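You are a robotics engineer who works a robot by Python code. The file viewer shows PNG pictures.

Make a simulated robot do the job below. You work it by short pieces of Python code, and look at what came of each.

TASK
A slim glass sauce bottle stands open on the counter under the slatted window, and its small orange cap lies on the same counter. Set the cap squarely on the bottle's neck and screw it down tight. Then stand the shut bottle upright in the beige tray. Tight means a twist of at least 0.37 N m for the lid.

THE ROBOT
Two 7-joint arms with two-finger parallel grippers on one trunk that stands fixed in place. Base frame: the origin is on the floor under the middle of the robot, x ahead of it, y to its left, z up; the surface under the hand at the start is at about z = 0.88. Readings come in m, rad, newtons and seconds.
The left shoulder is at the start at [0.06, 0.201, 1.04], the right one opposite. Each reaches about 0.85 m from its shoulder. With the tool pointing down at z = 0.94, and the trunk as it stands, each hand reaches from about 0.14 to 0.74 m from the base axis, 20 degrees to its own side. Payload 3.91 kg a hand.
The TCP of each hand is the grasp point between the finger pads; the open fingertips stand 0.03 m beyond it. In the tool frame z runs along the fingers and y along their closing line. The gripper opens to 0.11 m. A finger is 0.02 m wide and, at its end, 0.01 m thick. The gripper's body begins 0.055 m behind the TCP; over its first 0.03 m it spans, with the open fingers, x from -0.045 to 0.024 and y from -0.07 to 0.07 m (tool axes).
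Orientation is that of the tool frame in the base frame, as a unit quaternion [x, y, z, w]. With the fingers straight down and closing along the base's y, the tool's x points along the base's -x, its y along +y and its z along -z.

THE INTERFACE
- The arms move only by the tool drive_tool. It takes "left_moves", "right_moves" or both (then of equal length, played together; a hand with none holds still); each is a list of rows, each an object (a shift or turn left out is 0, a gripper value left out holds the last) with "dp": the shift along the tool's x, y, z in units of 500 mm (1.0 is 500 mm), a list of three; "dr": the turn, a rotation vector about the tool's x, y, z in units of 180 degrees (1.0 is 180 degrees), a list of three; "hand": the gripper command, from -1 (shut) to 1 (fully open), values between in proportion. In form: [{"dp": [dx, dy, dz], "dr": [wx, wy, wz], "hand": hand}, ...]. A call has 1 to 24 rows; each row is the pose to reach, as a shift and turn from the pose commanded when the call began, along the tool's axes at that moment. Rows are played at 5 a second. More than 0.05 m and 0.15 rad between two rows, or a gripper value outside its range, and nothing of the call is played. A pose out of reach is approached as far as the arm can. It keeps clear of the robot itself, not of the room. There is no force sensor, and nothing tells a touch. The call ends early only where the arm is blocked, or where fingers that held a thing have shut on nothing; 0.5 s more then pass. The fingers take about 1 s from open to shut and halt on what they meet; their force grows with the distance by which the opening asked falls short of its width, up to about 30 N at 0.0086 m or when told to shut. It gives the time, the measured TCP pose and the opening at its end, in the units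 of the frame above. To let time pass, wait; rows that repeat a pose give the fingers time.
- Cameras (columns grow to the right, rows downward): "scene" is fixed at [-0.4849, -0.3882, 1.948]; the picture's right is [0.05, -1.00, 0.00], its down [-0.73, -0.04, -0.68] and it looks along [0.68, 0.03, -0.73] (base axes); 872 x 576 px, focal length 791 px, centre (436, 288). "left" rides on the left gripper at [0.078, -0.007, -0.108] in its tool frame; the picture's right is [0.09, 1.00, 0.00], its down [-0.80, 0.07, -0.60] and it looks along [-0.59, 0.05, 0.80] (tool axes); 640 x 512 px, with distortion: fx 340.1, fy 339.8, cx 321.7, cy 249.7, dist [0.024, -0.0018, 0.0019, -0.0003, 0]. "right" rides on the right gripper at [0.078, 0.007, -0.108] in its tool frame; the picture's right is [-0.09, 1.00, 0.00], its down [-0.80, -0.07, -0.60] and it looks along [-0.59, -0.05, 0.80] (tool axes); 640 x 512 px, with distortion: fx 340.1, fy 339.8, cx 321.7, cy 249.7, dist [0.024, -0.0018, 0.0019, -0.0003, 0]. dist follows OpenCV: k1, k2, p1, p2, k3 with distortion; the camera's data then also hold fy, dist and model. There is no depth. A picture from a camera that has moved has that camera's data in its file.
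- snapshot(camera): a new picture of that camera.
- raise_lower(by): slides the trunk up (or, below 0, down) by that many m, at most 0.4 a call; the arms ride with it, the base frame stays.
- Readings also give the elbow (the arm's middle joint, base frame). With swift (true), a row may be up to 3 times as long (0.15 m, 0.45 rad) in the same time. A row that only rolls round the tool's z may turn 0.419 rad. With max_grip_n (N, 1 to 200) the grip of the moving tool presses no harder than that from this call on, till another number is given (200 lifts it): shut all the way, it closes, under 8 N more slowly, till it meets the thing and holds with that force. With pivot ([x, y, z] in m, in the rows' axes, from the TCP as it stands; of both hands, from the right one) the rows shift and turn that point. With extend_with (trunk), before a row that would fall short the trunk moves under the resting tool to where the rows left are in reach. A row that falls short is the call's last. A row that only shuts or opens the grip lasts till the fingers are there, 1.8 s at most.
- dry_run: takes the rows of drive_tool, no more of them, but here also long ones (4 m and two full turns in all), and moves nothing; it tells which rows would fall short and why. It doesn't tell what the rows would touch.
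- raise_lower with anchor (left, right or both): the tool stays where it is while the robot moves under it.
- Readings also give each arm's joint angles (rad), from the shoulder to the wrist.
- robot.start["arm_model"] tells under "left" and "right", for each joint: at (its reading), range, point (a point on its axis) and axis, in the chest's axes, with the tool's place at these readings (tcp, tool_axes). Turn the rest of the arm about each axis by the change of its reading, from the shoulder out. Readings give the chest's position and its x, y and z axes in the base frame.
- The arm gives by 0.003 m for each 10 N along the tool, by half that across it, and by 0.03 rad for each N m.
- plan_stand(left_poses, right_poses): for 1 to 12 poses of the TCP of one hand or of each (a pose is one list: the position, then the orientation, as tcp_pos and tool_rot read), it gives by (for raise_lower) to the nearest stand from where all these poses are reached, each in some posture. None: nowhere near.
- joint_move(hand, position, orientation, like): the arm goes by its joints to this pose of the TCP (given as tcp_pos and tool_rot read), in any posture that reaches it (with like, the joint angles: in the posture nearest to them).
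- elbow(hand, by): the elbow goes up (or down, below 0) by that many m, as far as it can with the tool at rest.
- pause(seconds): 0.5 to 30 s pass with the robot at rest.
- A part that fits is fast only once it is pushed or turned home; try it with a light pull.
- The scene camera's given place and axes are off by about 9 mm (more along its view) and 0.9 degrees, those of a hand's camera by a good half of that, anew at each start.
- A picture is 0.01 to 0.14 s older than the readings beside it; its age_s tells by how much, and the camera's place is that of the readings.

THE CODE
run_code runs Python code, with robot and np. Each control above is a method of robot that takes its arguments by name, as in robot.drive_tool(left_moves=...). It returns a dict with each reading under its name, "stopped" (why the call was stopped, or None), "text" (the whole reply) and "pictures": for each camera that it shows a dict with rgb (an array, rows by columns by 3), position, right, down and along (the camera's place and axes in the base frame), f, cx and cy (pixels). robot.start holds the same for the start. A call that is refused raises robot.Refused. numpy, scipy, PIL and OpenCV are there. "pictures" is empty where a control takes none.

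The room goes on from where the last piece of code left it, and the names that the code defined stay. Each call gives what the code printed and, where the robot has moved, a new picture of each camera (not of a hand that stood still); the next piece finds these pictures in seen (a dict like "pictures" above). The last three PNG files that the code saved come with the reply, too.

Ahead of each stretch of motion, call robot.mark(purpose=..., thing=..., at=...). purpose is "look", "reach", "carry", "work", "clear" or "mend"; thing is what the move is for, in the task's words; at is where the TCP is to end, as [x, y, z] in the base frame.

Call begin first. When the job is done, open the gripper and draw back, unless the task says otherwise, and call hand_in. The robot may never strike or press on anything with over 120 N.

Request:
begin()

```text
The code runs in /workdir/runs/start0.
time: 0.0
left_tcp_pos: [0.3733, -0.0553, 1.2545]
left_tool_rot: [0.0, 1.0, 0.0, 0.0]
left_opening: 0.11
left_joint angles: [-0.941, 0.578, -0.103, 0.923, -0.183, 1.904, 0.808]
left_elbow: [0.167, 0.162, 1.3595]
right_tcp_pos: [0.2719, -0.353, 1.2468]
right_tool_rot: [0.0, 1.0, 0.001, -0.001]
right_opening: 0.1099
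right_joint angles: [0.761, -0.293, 0.489, 1.447, -0.208, 1.848, -0.353]
right_elbow: [-0.0128, -0.2494, 1.3674]
trunk travel left (down, up): [-0.484, 0.106]
chest position: [0.0004, -0.0012, 1.0407]
chest axes: [[1.0, 0.0, -0.001], [0.0, 1.0, 0.0008], [0.001, -0.0008, 1.0]]
at 0 s; pictures: scene, right, left
```

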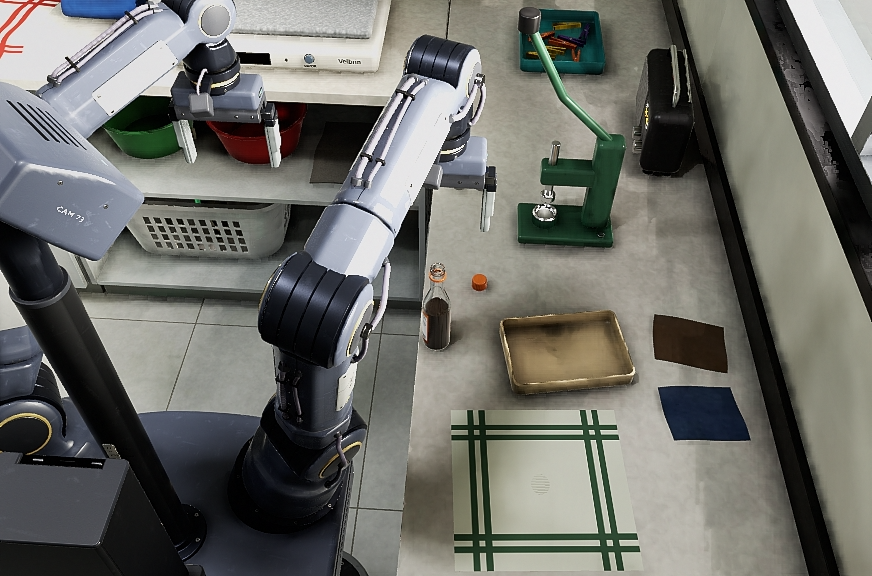

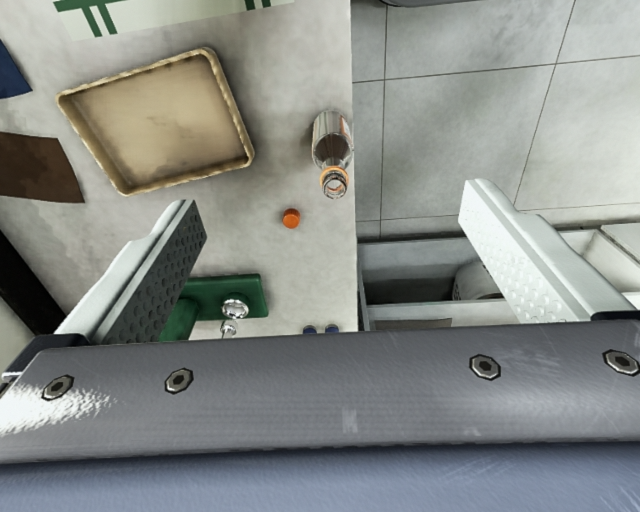

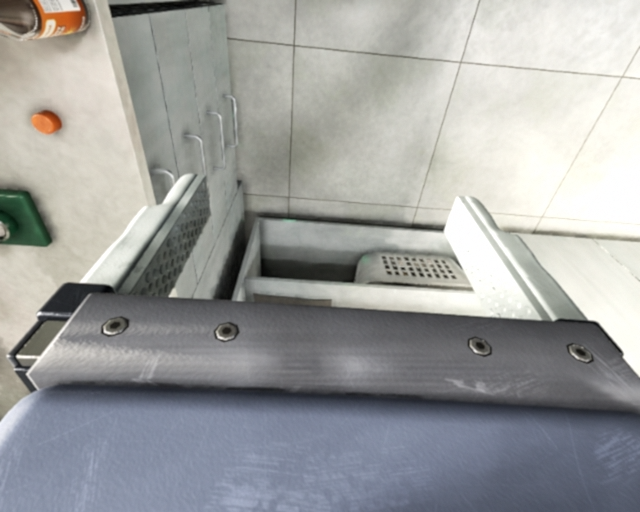

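```python
import numpy as np, cv2, json
from PIL import Image
S=robot.start
print(S.keys())
for k,v in S.items():
    if k not in('pictures','text'): print(k, v)
for c,p in S['pictures'].items():
    print(c,{k:(v if k!='rgb' else v.shape) for k,v in p.items()})
def crop(p,x0,y0,x1,y1,s,name):
    im=Image.fromarray(np.asarray(p['rgb']).astype(np.uint8)).crop((x0,y0,x1,y1)).resize(((x1-x0)*s,(y1-y0)*s),Image.BICUBIC)
    im.save(name)
crop(S['pictures']['scene'],400,245,520,365,8,'a.png')
crop(S['pictures']['right'],260,100,380,240,7,'b.png')
crop(S['pictures']['left'],0,0,140,150,6,'c.png')
```

```text
dict_keys(['stopped', 'text', 'time', 'left_tcp_pos', 'left_tool_rot', 'left_opening', 'left_joint angles', 'left_elbow', 'right_tcp_pos', 'right_tool_rot', 'right_opening', 'right_joint angles', 'right_elbow', 'trunk travel left (down, up)', 'chest position', 'chest axes', 'pictures', 'arm_model'])
stopped None
time 0.0
left_tcp_pos [0.3733, -0.0553, 1.2545]
left_tool_rot [0.0, 1.0, 0.0, 0.0]
left_opening 0.11
left_joint angles [-0.941, 0.578, -0.103, 0.923, -0.183, 1.904, 0.808]
left_elbow [0.167, 0.162, 1.3595]
right_tcp_pos [0.2719, -0.353, 1.2468]
right_tool_rot [0.0, 1.0, 0.001, -0.001]
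right_opening 0.1099
right_joint angles [0.761, -0.293, 0.489, 1.447, -0.208, 1.848, -0.353]
right_elbow [-0.0128, -0.2494, 1.3674]
trunk travel left (down, up) [-0.484, 0.106]
chest position [0.0004, -0.0012, 1.0407]
chest axes [[1.0, 0.0, -0.001], [0.0, 1.0, 0.0008], [0.001, -0.0008, 1.0]]
arm_model {'left': {'at': [-0.94038, 0.57683, -0.10332, 0.92276, -0.18326, 1.9045, 0.80879], 'range': [[-2.25147, 2.25147], [-1.46608, 2.05949], [-2.56563, 2.56563], [0.03491, 2.6529], [-2.86234, 2.86234], [-2.00713, 2.00713], [-3.00197, 3.00197]], 'point': [[0.0591, 0.147, -0.151], [0.059, 0.2023, 0.0001], [0.0915, 0.1895, 0.0953], [0.1673, 0.1598, 0.3174], [0.2324, 0.0916, 0.3503], [0.3708, -0.0534, 0.42], [0.3708, -0.0534, 0.35]], 'axis': [[-0.0009, 0.3437, 0.9391], [0.8079, 0.5536, -0.2018], [-0.3206, 0.1257, -0.9388], [0.7527, 0.6355, -0.172], [-0.652, 0.6832, -0.3288], [0.7234, 0.6904, 0.0002], [-0.0011, 0.0008, 1.0]], 'slides': [False, False, False, False, False, False, False], 'tcp': [0.371, -0.0535, 0.215], 'tool_axes': [[-1.0, 0.0, -0.0011], [0.0, 1.0, -0.0008], [0.0011, -0.0008, -1.0]]}, 'right': {'at': [0.76166, -0.29391, 0.48782, 1.44758, -0.20717, 1.84865, -0.35291], 'range': [[-2.25147, 2.25147], [-1.46608, 2.05949], [-2.56563, 2.56563], [0.03491, 2.6529], [-2.86234, 2.86234], [-2.00713, 2.00713], [-3.00197, 3.00197]], 'point': [[0.0591, -0.1455, -0.1508], [0.059, -0.2005, 0.0004], [0.0376, -0.2147, 0.0986], [-0.0122, -0.2477, 0.3275], [0.0779, -0.2809, 0.355], [0.2693, -0.3513, 0.4135], [0.2694, -0.3513, 0.3435]], 'axis': [[0.0009, 0.3421, -0.9397], [0.6899, 0.68, 0.2483], [-0.2106, -0.1396, 0.9676], [0.2848, 0.938, 0.1973], [0.9022, -0.3319, 0.2755], [0.3454, 0.9385, -0.0003], [0.001, -0.0007, -1.0]], 'slides': [False, False, False, False, False, False, False], 'tcp':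 [0.2695, -0.3514, 0.2085], 'tool_axes': [[-1.0, -0.0003, -0.001], [-0.0003, 1.0, -0.0007], [0.001, -0.0007, -1.0]]}}
scene {'position': array([-0.4849, -0.3882,  1.948 ]), 'right': array([ 0.0502, -0.9987,  0.    ]), 'down': array([-0.7333, -0.0368, -0.6789]), 'along': array([ 0.6781,  0.0341, -0.7342]), 'f': 791.3, 'cx': 436.0, 'cy': 288.0, 'age_s': 0.135, 'rgb': (576, 872, 3)}
right {'position': array([ 0.195 , -0.3457,  1.3566]), 'right': array([8.860e-02, 9.961e-01, 2.000e-04]), 'down': array([ 0.8017, -0.0714,  0.5935]), 'along': array([ 0.5912, -0.0525, -0.8048]), 'f': 340.1, 'cx': 321.7, 'cy': 249.7, 'fy': 339.8, 'dist': array([ 0.024 , -0.0018,  0.0019, -0.0003,  0.    ]), 'model': 'radial', 'age_s': 0.109, 'rgb': (512, 640, 3)}
left {'position': array([ 0.295 , -0.0629,  1.3623]), 'right': array([-8.730e-02,  9.962e-01,  3.000e-04]), 'down': array([0.802 , 0.0701, 0.5932]), 'along': array([ 0.5909,  0.052 , -0.8051]), 'f': 340.1, 'cx': 321.7, 'cy': 249.7, 'fy': 339.8, 'dist': array([ 0.024 , -0.0018,  0.0019, -0.0003,  0.    ]), 'model': 'radial', 'age_s': 0.133, 'rgb': (512, 640, 3)}
at 0 s; pictures: a.png, b.png, c.png
```

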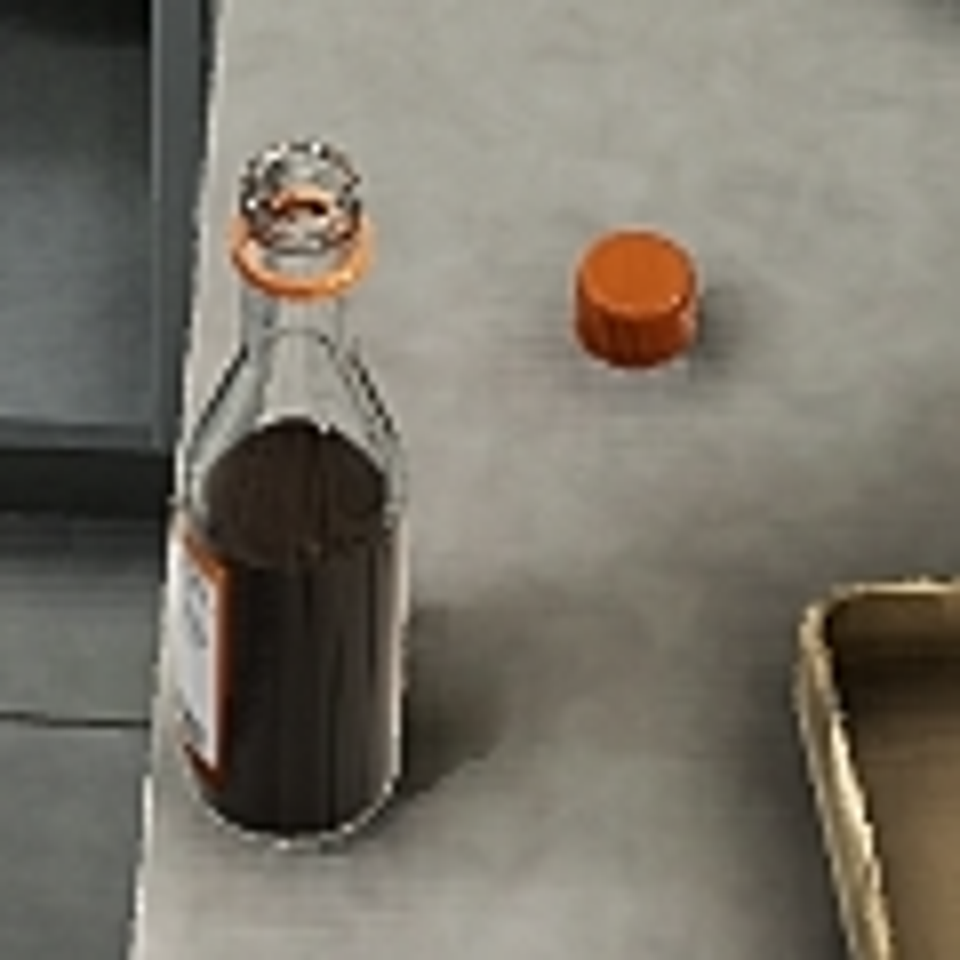

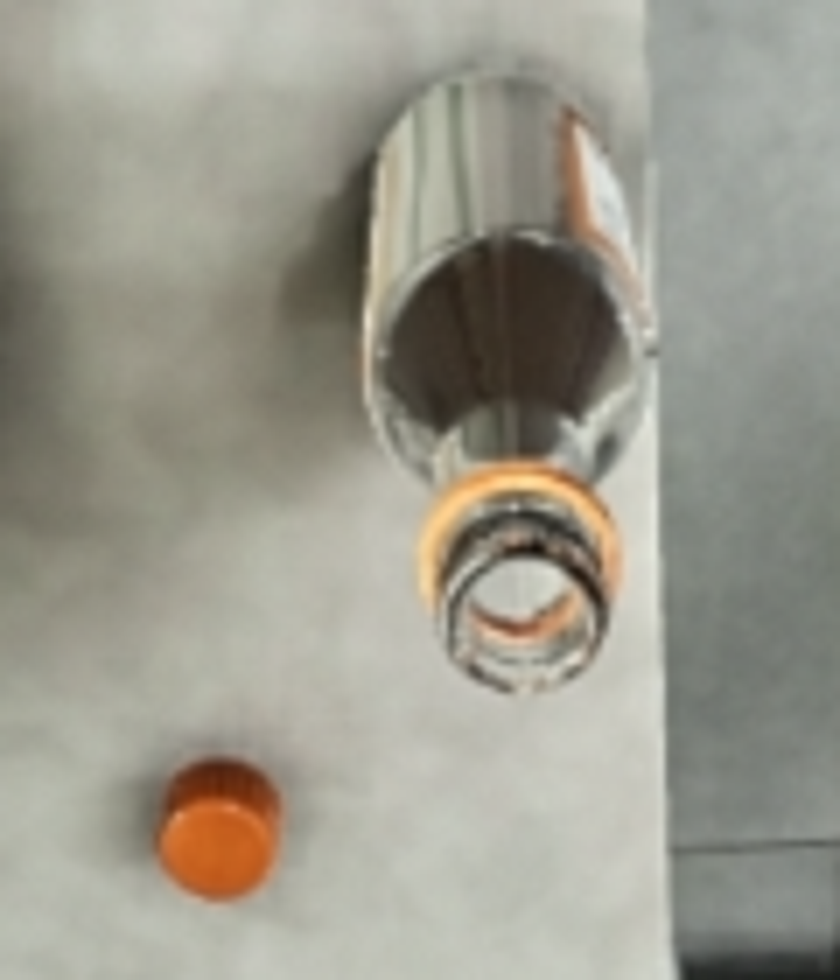

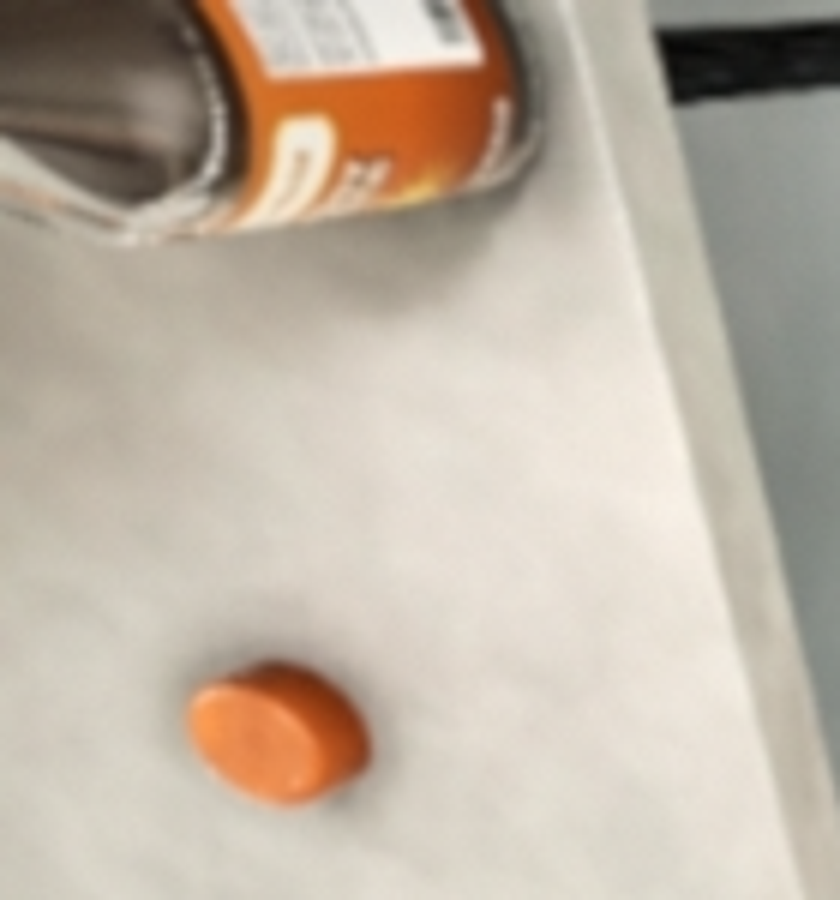

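```python
from scipy.spatial.transform import Rotation as R
def ray(p,u,v):
    f=p['f']; fy=p.get('fy',f)
    if 'dist' in p:
        K=np.array([[f,0,p['cx']],[0,fy,p['cy']],[0,0,1.]])
        x,y=cv2.undistortPoints(np.array([[[u,v]]],float),K,np.array(p['dist']))[0,0]
    else: x,y=(u-p['cx'])/f,(v-p['cy'])/fy
    d=p['along']+x*p['right']+y*p['down']
    return np.array(p['position']),d/np.linalg.norm(d)
def proj(p,X):
    X=np.atleast_2d(X)-p['position']
    c=np.stack([X@p['right'],X@p['down'],X@p['along']],1)
    f=p['f']; fy=p.get('fy',f)
    K=np.array([[f,0,p['cx']],[0,fy,p['cy']],[0,0,1.]])
    return cv2.projectPoints(c,np.zeros(3),np.zeros(3),K,np.array(p.get('dist',np.zeros(5)),float))[0][:,0]
def tri(rs):
    A=np.zeros((3,3));b=np.zeros(3)
    for o,d in rs:
        M=np.eye(3)-np.outer(d,d);A+=M;b+=M@o
    X=np.linalg.solve(A,b)
    return X,[np.linalg.norm((np.eye(3)-np.outer(d,d))@(X-o)) for o,d in rs]
def onz(p,u,v,z):
    o,d=ray(p,u,v);return o+d*(z-o[2])/d[2]
np.set_printoptions(precision=4,suppress=True)
P0=S['pictures'];sc,rc,lc=P0['scene'],P0['right'],P0['left']
cs=(400+636/8-.5,245+273/8-.5);cr=(260+218/7-.5,100+850/7-.5);cl=(258/6-.5,742/6-.5)
print('cap top',tri([ray(sc,*cs),ray(rc,*cr),ray(lc,*cl)]),tri([ray(rc,*cr),ray(lc,*cl)]),tri([ray(sc,*cs),ray(rc,*cr)]))
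ms=(400+301/8-.5,245+181/8-.5);mr=(260+526/7-.5,100+620/7-.5)
print('mouth',tri([ray(sc,*ms),ray(rc,*mr)]))
for z in (.87,.88,.89):
  print(z,'base front',onz(sc,400+296/8,245+848/8,z), onz(rc,260+500/7,100+62/7,z))
for a,b in [((502,321),(254,163)),((612,312),(125,195)),((635,378),(55,95)),((513,390),(212,46))]:
    print('tray',tri([ray(sc,*a),ray(rc,*b)]))
for uv in [(425,250),(400,570)]: print('edge',onz(sc,*uv,.88))
for uv in [(351,5),(357,300)]: print('edge',onz(rc,*uv,.88))
for uv in [(518,244),(612,247),(518,205)]: print('press base',onz(sc,*uv,.88))
```

```text
cap top (array([ 0.4617, -0.411 ,  0.9257]), [np.float64(0.018054871998312842), np.float64(0.007555224480659774), np.float64(0.014878434235067246)]) (array([ 0.4648, -0.4171,  0.9005]), [np.float64(0.004543508825849125), np.float64(0.004543508825849022)]) (array([ 0.4156, -0.409 ,  0.9957]), [np.float64(0.005714373414802079), np.float64(0.0057143734148020755)])
mouth (array([ 0.3022, -0.3482,  1.1394]), [np.float64(0.0020785691501518143), np.float64(0.0020785691501517658)])
0.87 base front [ 0.3627 -0.3473  0.87  ] [ 0.3164 -0.3431  0.87  ]
0.88 base front [ 0.3548 -0.3477  0.88  ] [ 0.3139 -0.3432  0.88  ]
0.89 base front [ 0.347  -0.3481  0.89  ] [ 0.3114 -0.3432  0.89  ]
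tray (array([ 0.3484, -0.447 ,  0.9678]), [np.float64(0.007122045728487746), np.float64(0.007122045728487705)])
tray (array([ 0.3896, -0.6327,  0.9474]), [np.float64(0.008803290563336397), np.float64(0.00880329056333645)])
tray (array([ 0.2617, -0.6572,  0.9426]), [np.float64(0.006415593114073617), np.float64(0.0064155931140735195)])
tray (array([ 0.2265, -0.4657,  0.9511]), [np.float64(0.005061068258337202), np.float64(0.005061068258337258)])
edge [ 0.5999 -0.3125  0.88  ]
edge [-0.0314 -0.3155  0.88  ]
edge [ 0.2051 -0.3132  0.88  ]
edge [ 0.6728 -0.319   0.88  ]
press base [ 0.6255 -0.4915  0.88  ]
press base [ 0.6262 -0.6726  0.88  ]
press base [ 0.7397 -0.4938  0.88  ]
at 0 s; pictures: none, as the robot has not moved
```

```python
def crop2(items,name):
    ims=[Image.fromarray(np.asarray(p['rgb']).astype(np.uint8)).crop(b).resize(((b[2]-b[0])*s,(b[3]-b[1])*s),Image.BICUBIC) for p,b,s in items]
    W=sum(i.width for i in ims);H=max(i.height for i in ims)
    o=Image.new('RGB',(W,H));x=0
    for i in ims:o.paste(i,(x,0));x+=i.width
    o.save(name)
crop2([(rc,(120,170,220,290),7),(rc,(445,160,545,280),7)],'a.png')
crop2([(lc,(120,160,220,280),7),(lc,(435,180,535,300),7)],'b.png')
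crop(sc,380,0,872,576,2,'c.png')
for h,p in (('right',rc),('left',lc)):
    Rt=R.from_quat(S[h+'_tool_rot']);t=np.array(S[h+'_tcp_pos'])
    print(h,Rt.inv().apply(p['position']-t),[Rt.inv().apply(p[k]) for k in('right','down','along')])
    for y in(-.055,.055):
        print(y,proj(p,t+Rt.apply([[.01,y,.03],[-.01,y,.03],[.01,y,0],[-.01,y,0]])).round(1).tolist())
```

```text
right [ 0.0771  0.0075 -0.1096] [array([-0.0886,  0.9961,  0.0016]), array([-0.8005, -0.0702, -0.5952]), array([-0.5928, -0.0541,  0.8035])]
-0.055 [[198.5, 195.0], [210.9, 231.5], [175.5, 231.3], [191.9, 270.9]]
0.055 [[443.8, 175.2], [438.5, 214.5], [467.2, 209.4], [459.0, 252.7]]
left [ 0.0783 -0.0076 -0.1078] [array([ 0.0873,  0.9962, -0.0003]), array([-0.802 ,  0.0701, -0.5932]), array([-0.5909,  0.052 ,  0.8051])]
-0.055 [[199.6, 180.4], [205.0, 219.6], [175.9, 215.6], [184.2, 258.7]]
0.055 [[446.1, 200.0], [433.6, 236.4], [469.3, 237.3], [452.8, 276.8]]
at 0 s; pictures: a.png, b.png, c.png
```

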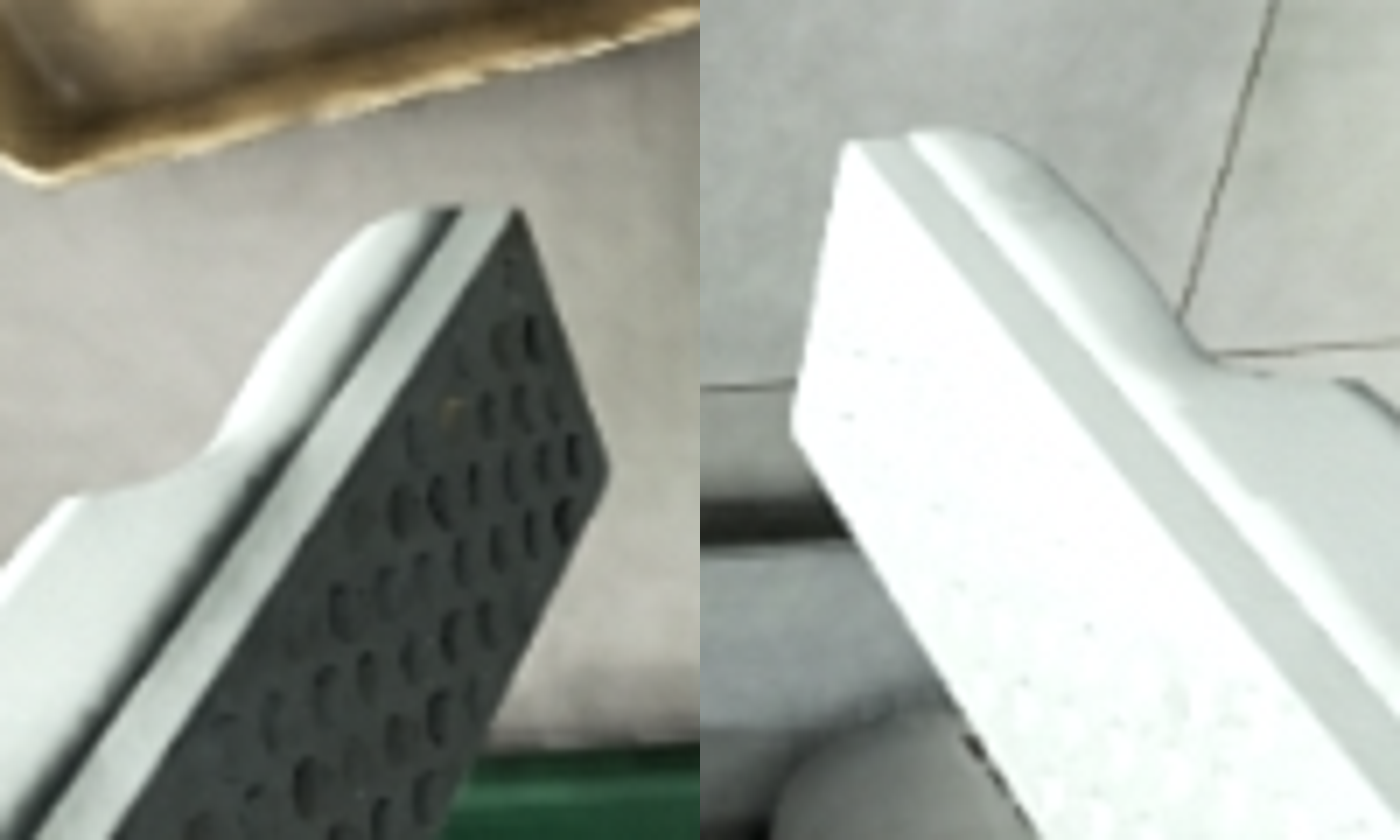

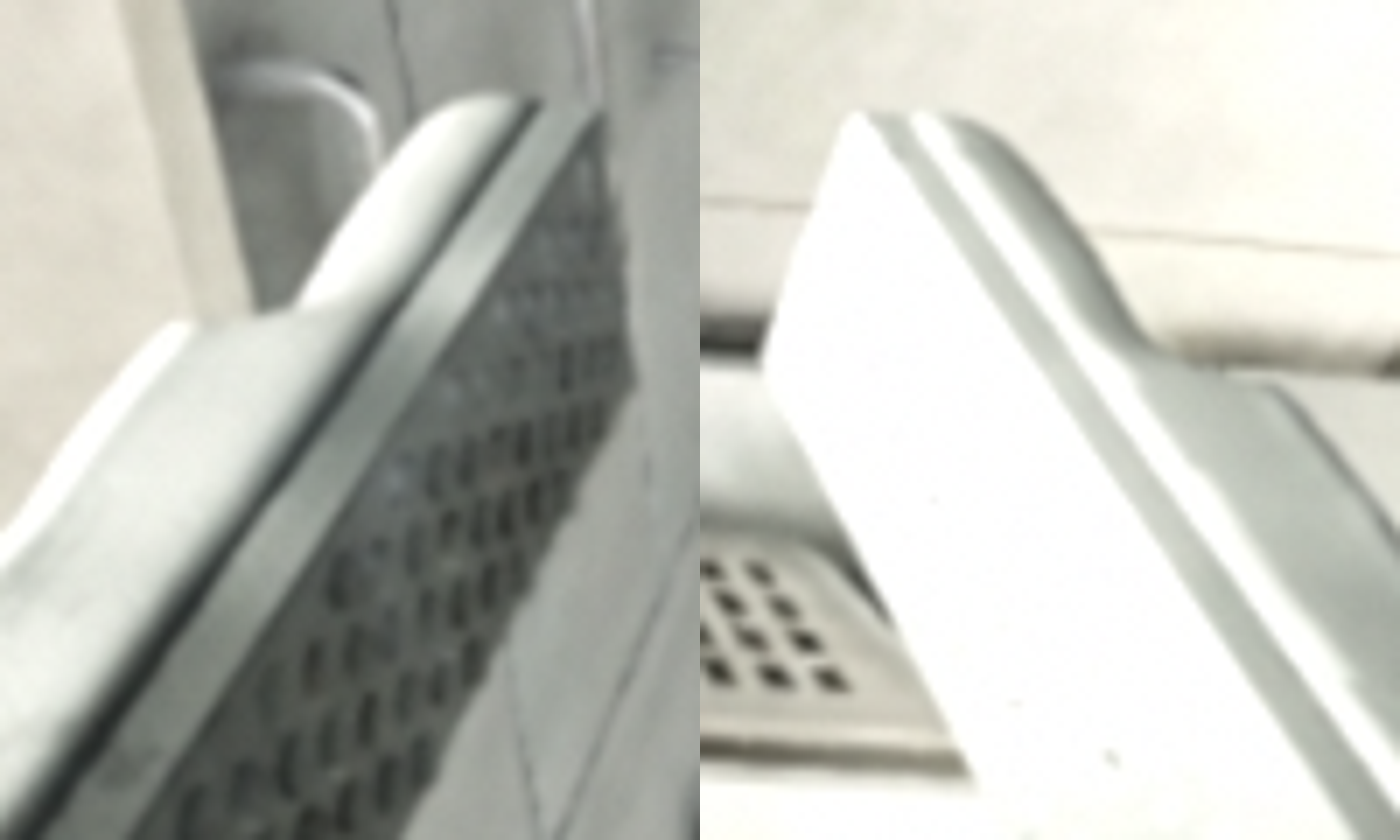

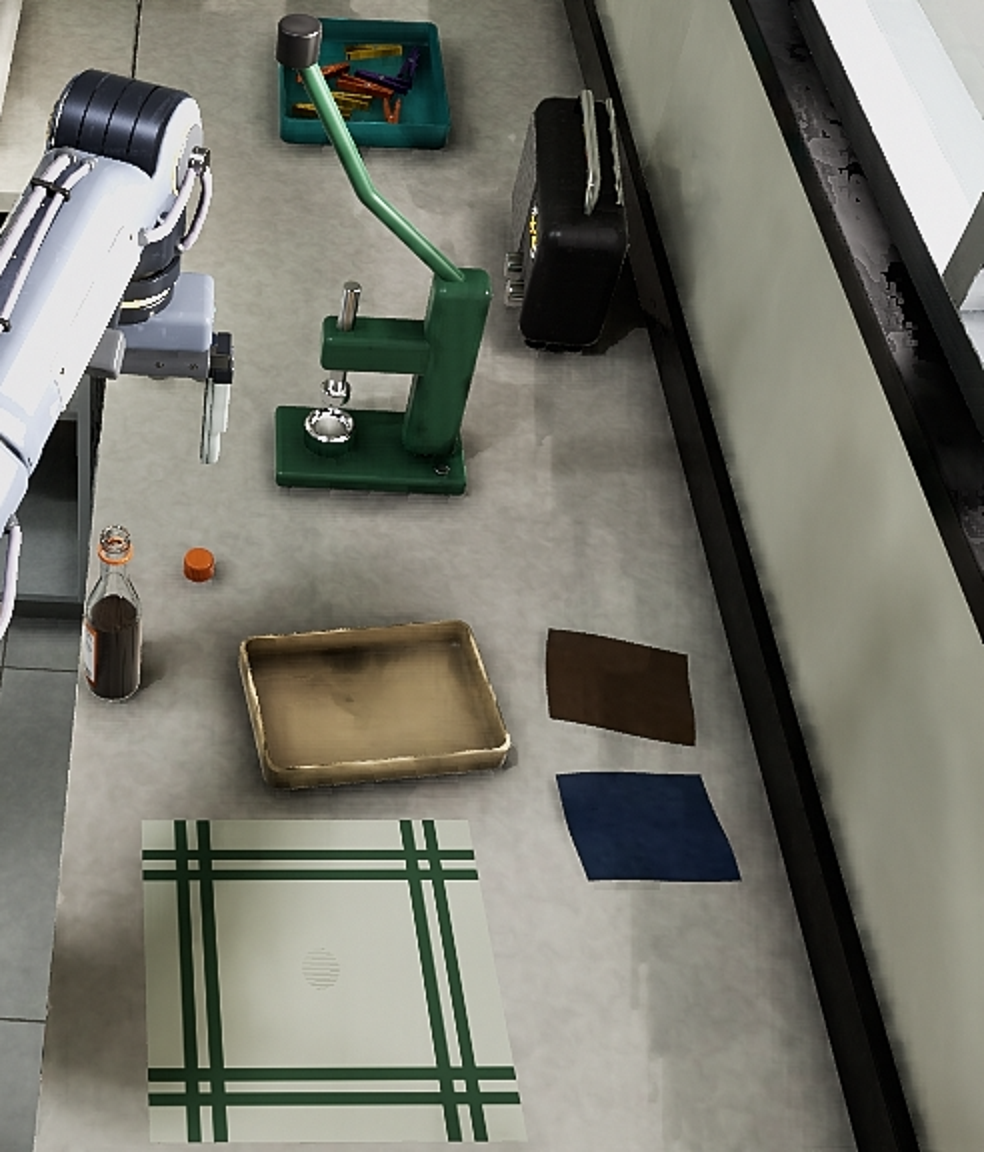

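```python
crop2([(rc,(38,367,78,407),8),(rc,(159,360,199,400),8),(rc,(465,347,505,387),8),(rc,(600,342,640,382),8)],'a.png')
crop2([(lc,(95,306,135,346),8),(lc,(207,311,247,351),8),(lc,(460,326,500,366),8),(lc,(561,332,601,372),8)],'b.png')
crop2([(rc,(0,0,400,340),3)],'c.png')
```

```text
at 0 s; pictures: a.png, b.png, c.png
```

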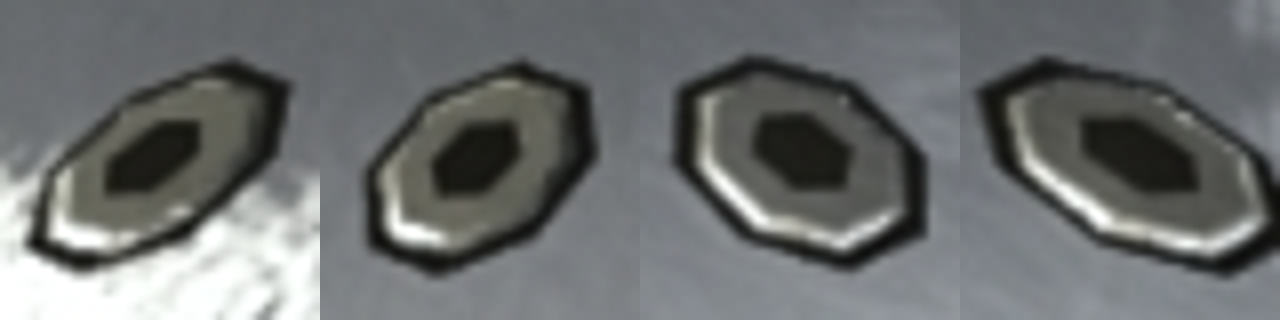

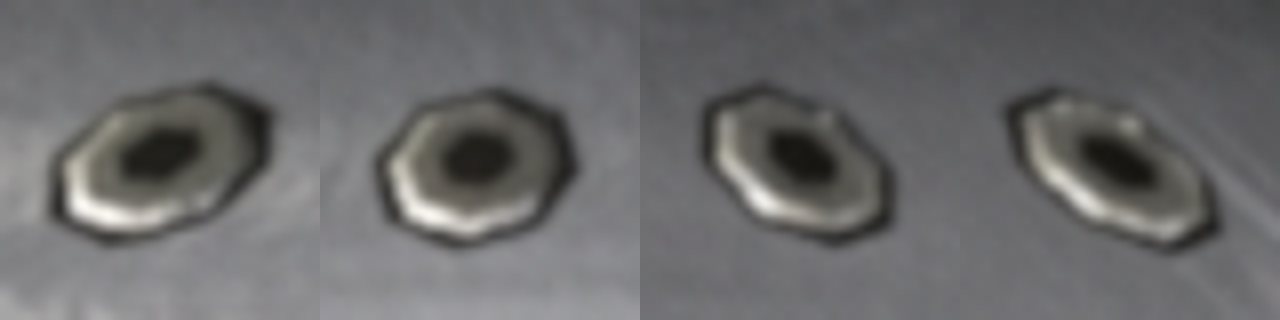

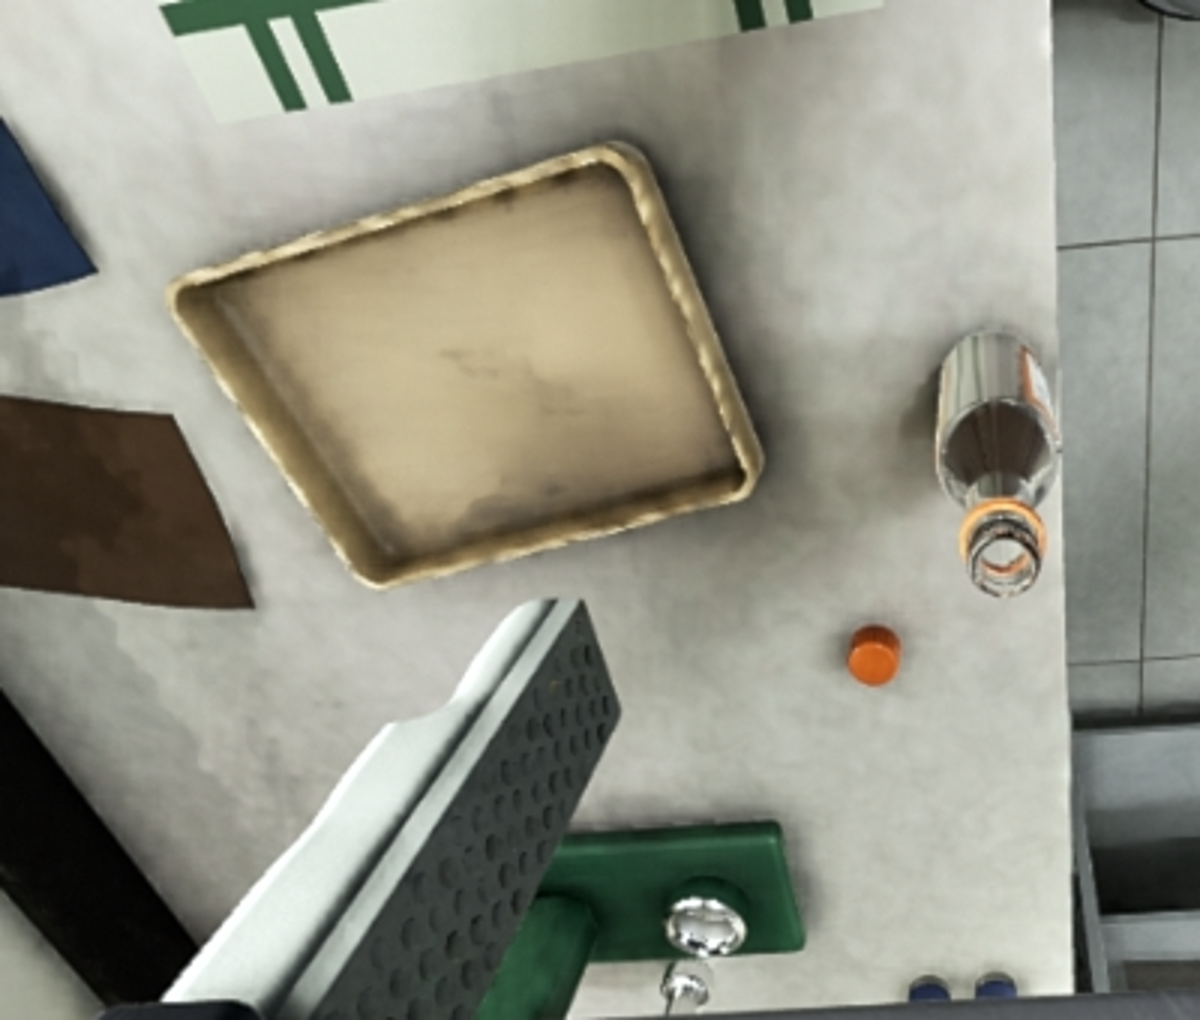

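```python
from scipy.optimize import least_squares
def camR(p):
    M=np.stack([p['right'],p['down'],p['along']],1);U,_,V=np.linalg.svd(M);return U@V
def mk(pos,r,d,a):
    q={k:rc[k] for k in('f','fy','cx','cy','dist')};q.update(position=np.array(pos),right=np.array(r),down=np.array(d),along=np.array(a));return q
NOM={'left':mk([.078,-.007,-.108],[.0878,.9961,0],[-.8015,.0706,-.5938],[-.5915,.0521,.8046]),
     'right':mk([.078,.007,-.108],[-.0878,.9961,0],[-.8015,-.0706,-.5938],[-.5915,-.0521,.8046])}
def corr(p,e):
    M=camR(p);q=dict(p);q['position']=np.array(p['position'])+M@e[:3];M2=M@R.from_rotvec(e[3:6]).as_matrix()
    q['right'],q['down'],q['along']=M2.T;return q
def px(x0,y0,s,u,v): return (x0+u/s-.5,y0+v/s-.5)
GF={'right':dict(tips=[px(120,170,7,519,206),px(120,170,7,611,470),px(445,160,7,146,141),px(445,160,7,90,432)],
    screws=[px(38,367,8,154,158),px(159,360,8,158,158),px(465,347,8,162,152),px(600,342,8,180,155)],
    edges=[px(120,170,7,108,835),px(120,170,7,425,835),px(445,160,7,640,835),px(445,160,7,335,835)]),
 'left':dict(tips=[px(120,160,7,603,105),px(120,160,7,637,385),px(435,180,7,155,110),px(435,180,7,60,371)],
    screws=[px(95,306,8,160,156),px(207,311,8,158,159),px(460,326,8,162,155),px(561,332,8,157,160)],
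    edges=[px(120,160,7,105,835),px(120,160,7,402,835),px(435,180,7,645,835),px(435,180,7,275,770)])}
VIEWS={'s0':('scene',sc),'r0':('right',rc),'l0':('left',lc)}
s2=lambda u,v:px(380,0,2,u,v); r3=lambda u,v:px(0,0,3,u,v)
OBS={'cap':{'s0':cs,'r0':cr,'l0':cl},'mouth':{'s0':ms,'r0':mr},
 'T_br1':{'s0':s2(548,717),'r0':r3(173,415)},'T_br2':{'s0':s2(549,628),'r0':r3(255,608)},'T_bl':{'s0':s2(555,774),'r0':r3(98,272)},
 'T_m1':{'s0':s2(429,820),'r0':r3(297,110)},'T_m2':{'s0':s2(406,820),'r0':r3(343,102)},'T_m3':{'s0':s2(203,821),'r0':r3(753,30)},'T_m4':{'s0':s2(180,821),'r0':r3(801,21)}}
def BA(verbose=True):
    global E,PTS,CV,G,ZT
    names=list(OBS);vn=list(VIEWS)
    X0=[]
    for n in names:
        if n.startswith('T_'):
            v=list(OBS[n])[-1];X0.append(onz(VIEWS[v][1],*OBS[n][v],.88))
        else: X0.append(tri([ray(VIEWS[v][1],*uv) for v,uv in OBS[n].items()])[0])
    g0=np.array([.01,.03,.024,-.062,.027,.05,0,.88])
    x0=np.concatenate([np.zeros(18),g0,np.zeros(6*len(vn)),np.ravel(X0)])
    def un(x):
        E={'scene':x[:6],'right':x[6:12],'left':x[12:18]};g=x[18:26];dv=x[26:26+6*len(vn)].reshape(-1,6);X=x[26+6*len(vn):].reshape(-1,3)
        C={v:corr(corr(VIEWS[v][1],dv[i]),E[VIEWS[v][0]]) for i,v in enumerate(vn)}
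        return E,g,dv,X,C
    def res(x,rep=False):
        E,g,dv,X,C=un(x);r=[]
        r+=list(E['scene']/[.007,.007,.02,.012,.012,.012])
        for h in('right','left'):
            r+=list(E[h]/[.004,.004,.012,.007,.007,.007])
            c=corr(NOM[h],E[h]);w,tz=g[0],g[1]
            T=np.array([[w,-.055,tz],[-w,-.055,tz],[w,.055,tz],[-w,.055,tz]])
            a=(proj(c,T)-GF[h]['tips']).ravel();r+=list(a/.5)
            b=(proj(c,[[g[2],y+g[6],g[3]] for y in(-g[5],-g[4],g[4],g[5])])-GF[h]['screws']).ravel();r+=list(b/.5)
            ee=[]
            for t,uv in zip(T,GF[h]['edges']):
                A,B=proj(c,[t,t-[0,0,.045]]);d=(B-A)/np.linalg.norm(B-A);w_=np.array(uv)-A;ee.append(d[0]*w_[1]-d[1]*w_[0])
            r+=list(np.array(ee)/.8)
            if rep: print(h,a.round(1),b.round(1),np.round(ee,1))
        r+=list((g-g0)/[.0005,.001,.002,.01,.01,.01,.0005,.008])
        r+=list((dv/[.0005,.0005,.0005,.001,.001,.001]).ravel())
        for n,Xn in zip(names,X):
            for v,uv in OBS[n].items():
                e=proj(C[v],Xn)[0]-uv;r+=list(e/.6)
                if rep and abs(e).max()>.8: print(' res',n,v,e.round(1))
            if n.startswith('T_'): r.append((Xn[2]-g[7]-.001)/.001)
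        for f in EXTRA: r+=list(f(C,dict(zip(names,X)),g))
        return np.array(r)
    s=least_squares(res,x0,x_scale=.01,loss='soft_l1',f_scale=2)
    E,G,dv,X,CV=un(s.x);PTS=dict(zip(names,X));ZT=G[7]
    sd=np.sqrt(np.diag(np.linalg.inv(s.jac.T@s.jac)))
    if verbose:
        res(s.x,True);print('cost',s.cost);print(E);print('sd',sd[:18]);print('g',G,sd[18:26])
        for n,a,b in zip(names,X,sd[26+6*len(vn):].reshape(-1,3)): 
            if not n.startswith('T_a'): print(n,a,b)
EXTRA=[]
BA()
crop2([(sc,(165,110,295,180),6),(sc,(470,170,510,240),6)],'a.png')
```

```text
right [-0.  -0.3 -0.1  0.8 -0.5  0.  -0.3  0.2] [-0.  -0.1  0.   0.   0.   0.  -0.1  0.2] [-0.3  1.1  6.6  0.1]
left [-0.4  0.5 -0.3 -0.4 -0.1  0.1  0.2 -0.9] [ 0.2 -0.6 -0.2 -0.2 -0.3  0.3  0.3  0.4] [ 2.4 -0.1  0.  -0.4]
cost 32.61994409798952
{'scene': array([-0.0012,  0.0006, -0.0033, -0.0221,  0.002 , -0.0113]), 'right': array([-0.0034, -0.0016,  0.0136,  0.0039,  0.0049, -0.0093]), 'left': array([-0.004 ,  0.0006,  0.0029, -0.006 , -0.0007, -0.0004])}
sd [0.0055 0.0061 0.0121 0.0047 0.0046 0.0034 0.0003 0.0007 0.0008 0.0031
 0.0021 0.0011 0.0004 0.0007 0.0008 0.0033 0.0026 0.0013]
g [ 0.0097  0.0299  0.0233 -0.0634  0.0246  0.0448  0.0003  0.8791] [0.0001 0.001  0.0009 0.0012 0.0004 0.0008 0.0002 0.0049]
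cap [ 0.4668 -0.4186  0.8997] [0.0021 0.0015 0.0031]
mouth [ 0.3381 -0.3491  1.0634] [0.0028 0.0008 0.0054]
T_br1 [ 0.3247 -0.7166  0.8803] [0.0021 0.0043 0.005 ]
T_br2 [ 0.4221 -0.729   0.8801] [0.003  0.0045 0.005 ]
T_bl [ 0.266  -0.715   0.8806] [0.0017 0.0043 0.005 ]
T_m1 [ 0.2165 -0.6083  0.8797] [0.0015 0.0031 0.005 ]
T_m2 [ 0.2152 -0.5898  0.8798] [0.0015 0.0029 0.005 ]
T_m3 [ 0.2041 -0.4292  0.88  ] [0.0014 0.0013 0.005 ]
T_m4 [ 0.2028 -0.4111  0.88  ] [0.0014 0.0012 0.005 ]
at 0 s; pictures: a.png
```

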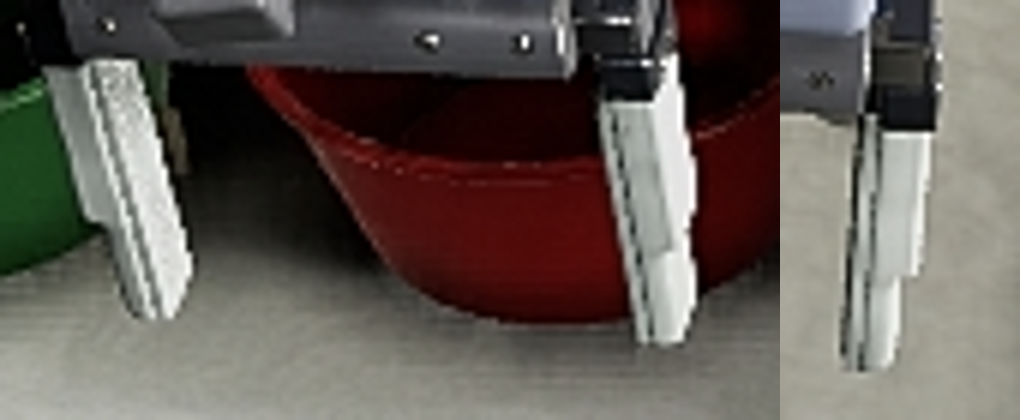

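```python
GF['right']['edges'][2]=px(445,160,7,695,835);GF['left']['edges'][0]=px(120,160,7,92,835)
from scipy.spatial.transform import Slerp
from scipy.interpolate import CubicSpline, PchipInterpolator
AM=S['arm_model']
def fk(h,q,chest=None,full=False):
    m=AM[h];Rr=np.eye(3);t=np.zeros(3);pts=[]
    for i in range(7):
        p=np.array(m['point'][i]);a=np.array(m['axis'][i]);a/=np.linalg.norm(a)
        pts.append(Rr@p+t)
        Q=R.from_rotvec(a*(q[i]-m['at'][i])).as_matrix()
        t=t+Rr@(p-Q@p);Rr=Rr@Q
    c=np.array(chest if chest is not None else S['chest position'])
    pos=Rr@np.array(m['tcp'])+t+c;rot=R.from_matrix(Rr@np.array(m['tool_axes']).T)
    return (pos,rot,np.array(pts)+c) if full else (pos,rot)
def ik(h,pos,rot,q0):
    rg=np.array(AM[h]['range'])
    f=lambda q:np.concatenate([(fk(h,q)[0]-pos)*10,(fk(h,q)[1]*rot.inv()).as_rotvec()*3,.02*(q-q0)])
    s=least_squares(f,np.clip(q0,rg[:,0]+1e-3,rg[:,1]-1e-3),bounds=(rg[:,0],rg[:,1]));return s.x,np.linalg.norm(s.fun[:6])
DOWN=R.from_quat([0,1,0,0])
def down(yaw): return R.from_euler('z',yaw,degrees=True)*DOWN
def side(az,pitch=0):
    a,p=np.radians([az,pitch]);z=np.array([np.cos(a)*np.cos(p),np.sin(a)*np.cos(p),-np.sin(p)])
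    x=np.array([np.cos(a)*np.sin(p),np.sin(a)*np.sin(p),np.cos(p)]);return R.from_matrix(np.stack([x,np.cross(z,x),z],1))
CMD={h:(np.array(S[h+'_tcp_pos']),R.from_quat(S[h+'_tool_rot'])) for h in('left','right')}
def rows(h,poses,hands=None):
    p0,r0=CMD[h];out=[]
    for i,(p,r) in enumerate(poses):
        d={'dp':(r0.inv().apply(np.array(p)-p0)/.5).tolist(),'dr':((r0.inv()*r).as_rotvec()/np.pi).tolist()}
        if hands is not None and hands[i] is not None:d['hand']=float(hands[i])
        out.append(d)
    return out
def ease(n): 
    s=np.arange(1,n+1)/n;return .5*s+.5*(3*s**2-2*s**3)
def track(h,poses,q):
    q=np.array(q)
    for p,r in poses:
        q,e=ik(h,p,r,q);print(np.round(p,3),q.round(2),round(e,3),fk(h,q,full=True)[2][3].round(2))
    return q
B=np.array([.338,-.349,.945])
for az,pt in((-90,0),(-70,0),(-70,20)):
    r1=side(az,pt);p1=B-r1.apply([0,0,.0])
    print(az,pt,'turn',(CMD['left'][1].inv()*r1).magnitude())
    sl=Slerp([0,1],R.concatenate([CMD['left'][1],r1]))
    track('left',[(CMD['left'][0]*(1-s)+p1*s,sl(s)) for s in ease(6)],S['left_joint angles'])
    print(robot.dry_run(left_moves=rows('left',[(p1,r1)]))['text'])
q=track('right',[(CMD['right'][0]*(1-s)+np.array([.467,-.419,.915])*s,down(140*s)) for s in ease(6)],S['right_joint angles'])
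q=track('right',[(np.array([.338,-.349,1.09]),down(140))],q)
```

```text
-90 0 turn 2.0943951023931953
[ 0.369 -0.091  1.217] [-0.88  0.6  -0.09  1.01  0.02  1.76  0.97] 0.0 [0.18 0.16 1.35]
[ 0.363 -0.142  1.163] [-0.81  0.63 -0.07  1.2   0.28  1.47  1.12] 0.0 [0.2  0.16 1.35]
[ 0.356 -0.202  1.1  ] [-0.71  0.71  0.    1.42  0.62  1.09  1.11] 0.0 [0.22 0.15 1.33]
[ 0.348 -0.262  1.037] [-0.57  0.88  0.2   1.6   1.1   0.73  0.83] 0.0 [0.28 0.14 1.29]
[ 0.342 -0.314  0.982] [-0.55  1.12  0.27  1.65  1.81  0.7   0.27] 0.0 [0.32 0.1  1.23]
[ 0.338 -0.349  0.945] [-0.57  1.33  0.3   1.6   2.18  0.85  0.01] 0.0 [0.33 0.06 1.18]
every row is in reach
-70 0 turn 2.306366571525736
[ 0.369 -0.091  1.217] [-0.89  0.58 -0.1   1.05  0.02  1.71  1.  ] 0.0 [0.18 0.16 1.36]
[ 0.363 -0.142  1.163] [-0.83  0.57 -0.09  1.3   0.29  1.34  1.16] 0.0 [0.18 0.17 1.35]
[ 0.356 -0.202  1.1  ] [-0.74  0.61  0.    1.59  0.68  0.84  1.12] 0.0 [0.2  0.17 1.35]
[ 0.348 -0.262  1.037] [-0.72  0.79  0.06  1.79  1.67  0.56  0.42] 0.001 [0.24 0.13 1.32]
[ 0.342 -0.314  0.982] [-0.88  1.06 -0.03  1.82  2.54  0.88 -0.04] 0.0 [0.25 0.04 1.27]
[ 0.338 -0.349  0.945] [-0.86  1.29  0.13  1.72  2.86  1.08 -0.21] 0.0 [0.27 0.   1.21]
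every row is in reach
-70 20 turn 2.1633593208115593
[ 0.369 -0.091  1.217] [-0.91  0.59 -0.11  1.04 -0.02  1.72  1.03] 0.0 [0.17 0.16 1.36]
[ 0.363 -0.142  1.163] [-0.89  0.59 -0.12  1.25  0.2   1.38  1.27] 0.0 [0.18 0.16 1.35]
[ 0.356 -0.202  1.1  ] [-0.87  0.63 -0.09  1.5   0.46  0.92  1.41] 0.0 [0.19 0.15 1.35]
[ 0.348 -0.262  1.037] [-0.73  0.75  0.16  1.69  0.83  0.36  1.34] 0.0 [0.23 0.14 1.33]
[ 0.342 -0.314  0.982] [-0.4   1.12  0.73  1.75  0.51 -0.3   1.61] 0.0 [0.34 0.14 1.22]
[ 0.338 -0.349  0.945] [-0.39  1.4   0.84  1.71  0.3  -0.64  1.8 ] 0.0 [0.37 0.1  1.14]
every row is in reach
[ 0.295 -0.361  1.207] [ 0.72 -0.23  0.46  1.54 -0.24  1.71 -0.6 ] 0.0 [ 0.   -0.27  1.37]
[ 0.33  -0.373  1.148] [ 0.69 -0.12  0.44  1.63 -0.29  1.53 -0.98] 0.0 [ 0.03 -0.29  1.37]
[ 0.369 -0.386  1.081] [ 0.7   0.05  0.44  1.67 -0.37  1.35 -1.42] 0.0 [ 0.07 -0.33  1.35]
[ 0.409 -0.399  1.013] [ 0.74  0.25  0.48  1.66 -0.48  1.2  -1.84] 0.0 [ 0.12 -0.37  1.33]
[ 0.444 -0.411  0.955] [ 0.76  0.44  0.51  1.6  -0.61  1.12 -2.19] 0.0 [ 0.16 -0.4   1.3 ]
[ 0.467 -0.419  0.915] [ 0.77  0.57  0.52  1.53 -0.7   1.09 -2.45] 0.0 [ 0.19 -0.42  1.26]
[ 0.338 -0.349  1.09 ] [ 0.72 -0.08  0.5   1.8  -0.31  1.35 -2.61] 0.0 [ 0.04 -0.3   1.36]
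at 0 s; pictures: scene
```

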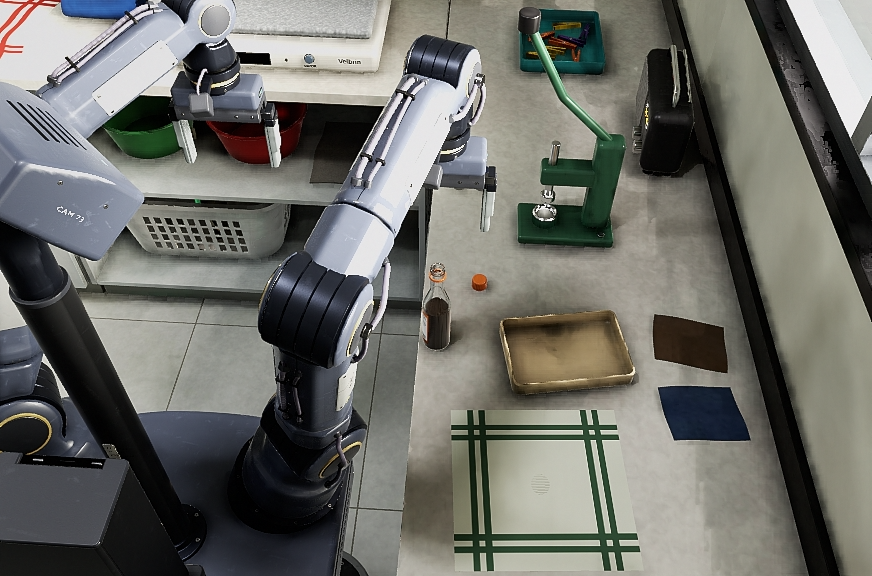

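```python
def bez(P,s):
    P=[np.array(p,float) for p in P]
    while len(P)>1:P=[a*(1-s)+b*s for a,b in zip(P[:-1],P[1:])]
    return P[0]
def path(h,ctrl,r1,n):
    sl=Slerp([0,1],R.concatenate([CMD[h][1],r1]))
    return [(bez([CMD[h][0]]+list(ctrl),s),sl(min(s,1))) for s in ease(n)]
def steps(h,ps):
    a=[CMD[h]]+list(ps)
    return max(np.linalg.norm(x[0]-y[0]) for x,y in zip(a,a[1:])),max((x[1].inv()*y[1]).magnitude() for x,y in zip(a,a[1:]))
LOG=[]
def show(o):
    print('t',o['time'],'stopped',o['stopped'])
    for h in('left','right'):
        rr=R.from_quat(o[h+'_tool_rot'])
        print(h,o[h+'_tcp_pos'],'err',np.array(o[h+'_tcp_pos'])-CMD[h][0],'roterr',(rr*CMD[h][1].inv()).as_rotvec(),'open',o[h+'_opening'],o[h+'_joint angles'])
    print('chest',o['chest position'])
def go(left=None,right=None,lh=None,rh=None,**kw):
    global LAST
    a={}
    if left is not None:a['left_moves']=rows('left',left,lh)
    if right is not None:a['right_moves']=rows('right',right,rh)
    o=robot.drive_tool(**a,**kw)
    if left is not None:CMD['left']=(np.array(left[-1][0]),left[-1][1])
    if right is not None:CMD['right']=(np.array(right[-1][0]),right[-1][1])
    LAST=o;LOG.append((dict(CMD),o));show(o)
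    if o['stopped']:print(o['text'])
    return o
op=lambda w:2*w/.11-1
BA()
n=23
pl=path('left',[[.37,-.12,1.12],[.338,-.18,1.02],[.338,-.25,.985]],side(-92,12),n)
pr=path('right',[[.42,-.40,1.23],[.467,-.419,1.14],[.467,-.419,.975]],down(150),n)
print(steps('left',pl),steps('right',pr))
q=track('left',pl[1::3]+[(B,side(-92,0))],S['left_joint angles']);q=track('right',pr[1::3],S['right_joint angles'])
print(robot.dry_run(left_moves=rows('left',pl),right_moves=rows('right',pr))['text'])
```

```text
right [ 0.  -0.4 -0.   0.9 -0.4 -0.1 -0.2  0.2] [-0.  -0.1  0.   0.   0.1 -0.  -0.1  0.1] [-0.5  1.1  0.9  0.3]
left [-0.5  0.4 -0.4 -0.4 -0.1  0.1  0.2 -0.8] [ 0.2 -0.6 -0.2 -0.2 -0.3  0.3  0.3  0.5] [ 3.6 -0.2  0.3 -0.4]
cost 22.882867713089826
{'scene': array([-0.001 ,  0.0006, -0.0031, -0.0225,  0.0018, -0.0114]), 'right': array([-0.0035, -0.0014,  0.0137,  0.0054,  0.005 , -0.0092]), 'left': array([-0.004 ,  0.0008,  0.003 , -0.0045, -0.0006, -0.0004])}
sd [0.0055 0.0061 0.0121 0.0047 0.0045 0.0034 0.0003 0.0007 0.0008 0.003
 0.0021 0.0011 0.0004 0.0007 0.0008 0.0031 0.0026 0.0012]
g [ 0.0097  0.0299  0.0234 -0.0636  0.0244  0.0446  0.0002  0.8791] [0.0001 0.001  0.0009 0.0012 0.0004 0.0008 0.0001 0.0049]
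cap [ 0.4663 -0.4185  0.8996] [0.0021 0.0015 0.0031]
mouth [ 0.3382 -0.3491  1.0627] [0.0028 0.0008 0.0053]
T_br1 [ 0.3242 -0.7165  0.8803] [0.0021 0.0043 0.005 ]
T_br2 [ 0.4215 -0.7287  0.8801] [0.003  0.0045 0.005 ]
T_bl [ 0.2656 -0.7148  0.8806] [0.0017 0.0043 0.005 ]
T_m1 [ 0.2161 -0.6082  0.8798] [0.0015 0.0031 0.005 ]
T_m2 [ 0.2148 -0.5898  0.8798] [0.0015 0.0029 0.005 ]
T_m3 [ 0.2036 -0.4292  0.88  ] [0.0014 0.0013 0.005 ]
T_m4 [ 0.2023 -0.411   0.88  ] [0.0014 0.0012 0.005 ]
(np.float64(0.019658412521836467), 0.10621835143232754) (np.float64(0.019119878419196063), 0.14222851217067956)
[ 0.373 -0.066  1.233] [-0.91  0.58 -0.1   0.99 -0.1   1.83  0.88] 0.0 [0.17 0.16 1.36]
[ 0.369 -0.088  1.189] [-0.86  0.58 -0.1   1.14  0.06  1.65  1.01] 0.0 [0.18 0.17 1.35]
[ 0.364 -0.115  1.139] [-0.8   0.58 -0.1   1.32  0.25  1.42  1.1 ] 0.0 [0.19 0.17 1.35]
[ 0.356 -0.145  1.09 ] [-0.72  0.61 -0.07  1.51  0.49  1.15  1.12] 0.0 [0.2  0.18 1.35]
[ 0.348 -0.177  1.048] [-0.63  0.67  0.01  1.68  0.79  0.89  1.03] 0.0 [0.23 0.18 1.33]
[ 0.342 -0.206  1.016] [-0.52  0.77  0.15  1.8   1.17  0.69  0.8 ] 0.0 [0.26 0.18 1.31]
[ 0.339 -0.232  0.996] [-0.48  0.88  0.22  1.87  1.64  0.64  0.46] 0.0 [0.29 0.16 1.28]
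[ 0.338 -0.25   0.985] [-0.5   0.96  0.22  1.89  1.98  0.71  0.25] 0.0 [0.3  0.14 1.27]
[ 0.338 -0.349  0.945] [-0.58  1.32  0.28  1.58  2.12  0.86  0.08] 0.0 [0.33 0.06 1.18]
[ 0.295 -0.36   1.243] [ 0.74 -0.21  0.51  1.4  -0.25  1.83 -0.44] 0.0 [ 0.01 -0.27  1.37]
[ 0.339 -0.375  1.232] [ 0.7  -0.06  0.55  1.32 -0.32  1.81 -0.67] 0.0 [ 0.04 -0.31  1.36]
[ 0.383 -0.389  1.209] [ 0.67  0.09  0.59  1.24 -0.41  1.78 -1.  ] 0.0 [ 0.08 -0.33  1.35]
[ 0.42  -0.402  1.174] [ 0.68  0.21  0.63  1.22 -0.48  1.71 -1.38] 0.0 [ 0.11 -0.36  1.34]
[ 0.446 -0.411  1.126] [ 0.73  0.31  0.67  1.26 -0.54  1.61 -1.77] 0.0 [ 0.14 -0.38  1.32]
[ 0.46  -0.416  1.071] [ 0.79  0.39  0.71  1.33 -0.6   1.48 -2.13] 0.0 [ 0.15 -0.39  1.3 ]
[ 0.466 -0.419  1.017] [ 0.84  0.47  0.74  1.41 -0.67  1.36 -2.41] 0.0 [ 0.16 -0.41  1.29]
[ 0.467 -0.419  0.975] [ 0.88  0.53  0.76  1.47 -0.74  1.28 -2.6 ] 0.0 [ 0.17 -0.43  1.27]
every row is in reach
at 0 s; pictures: scene
```

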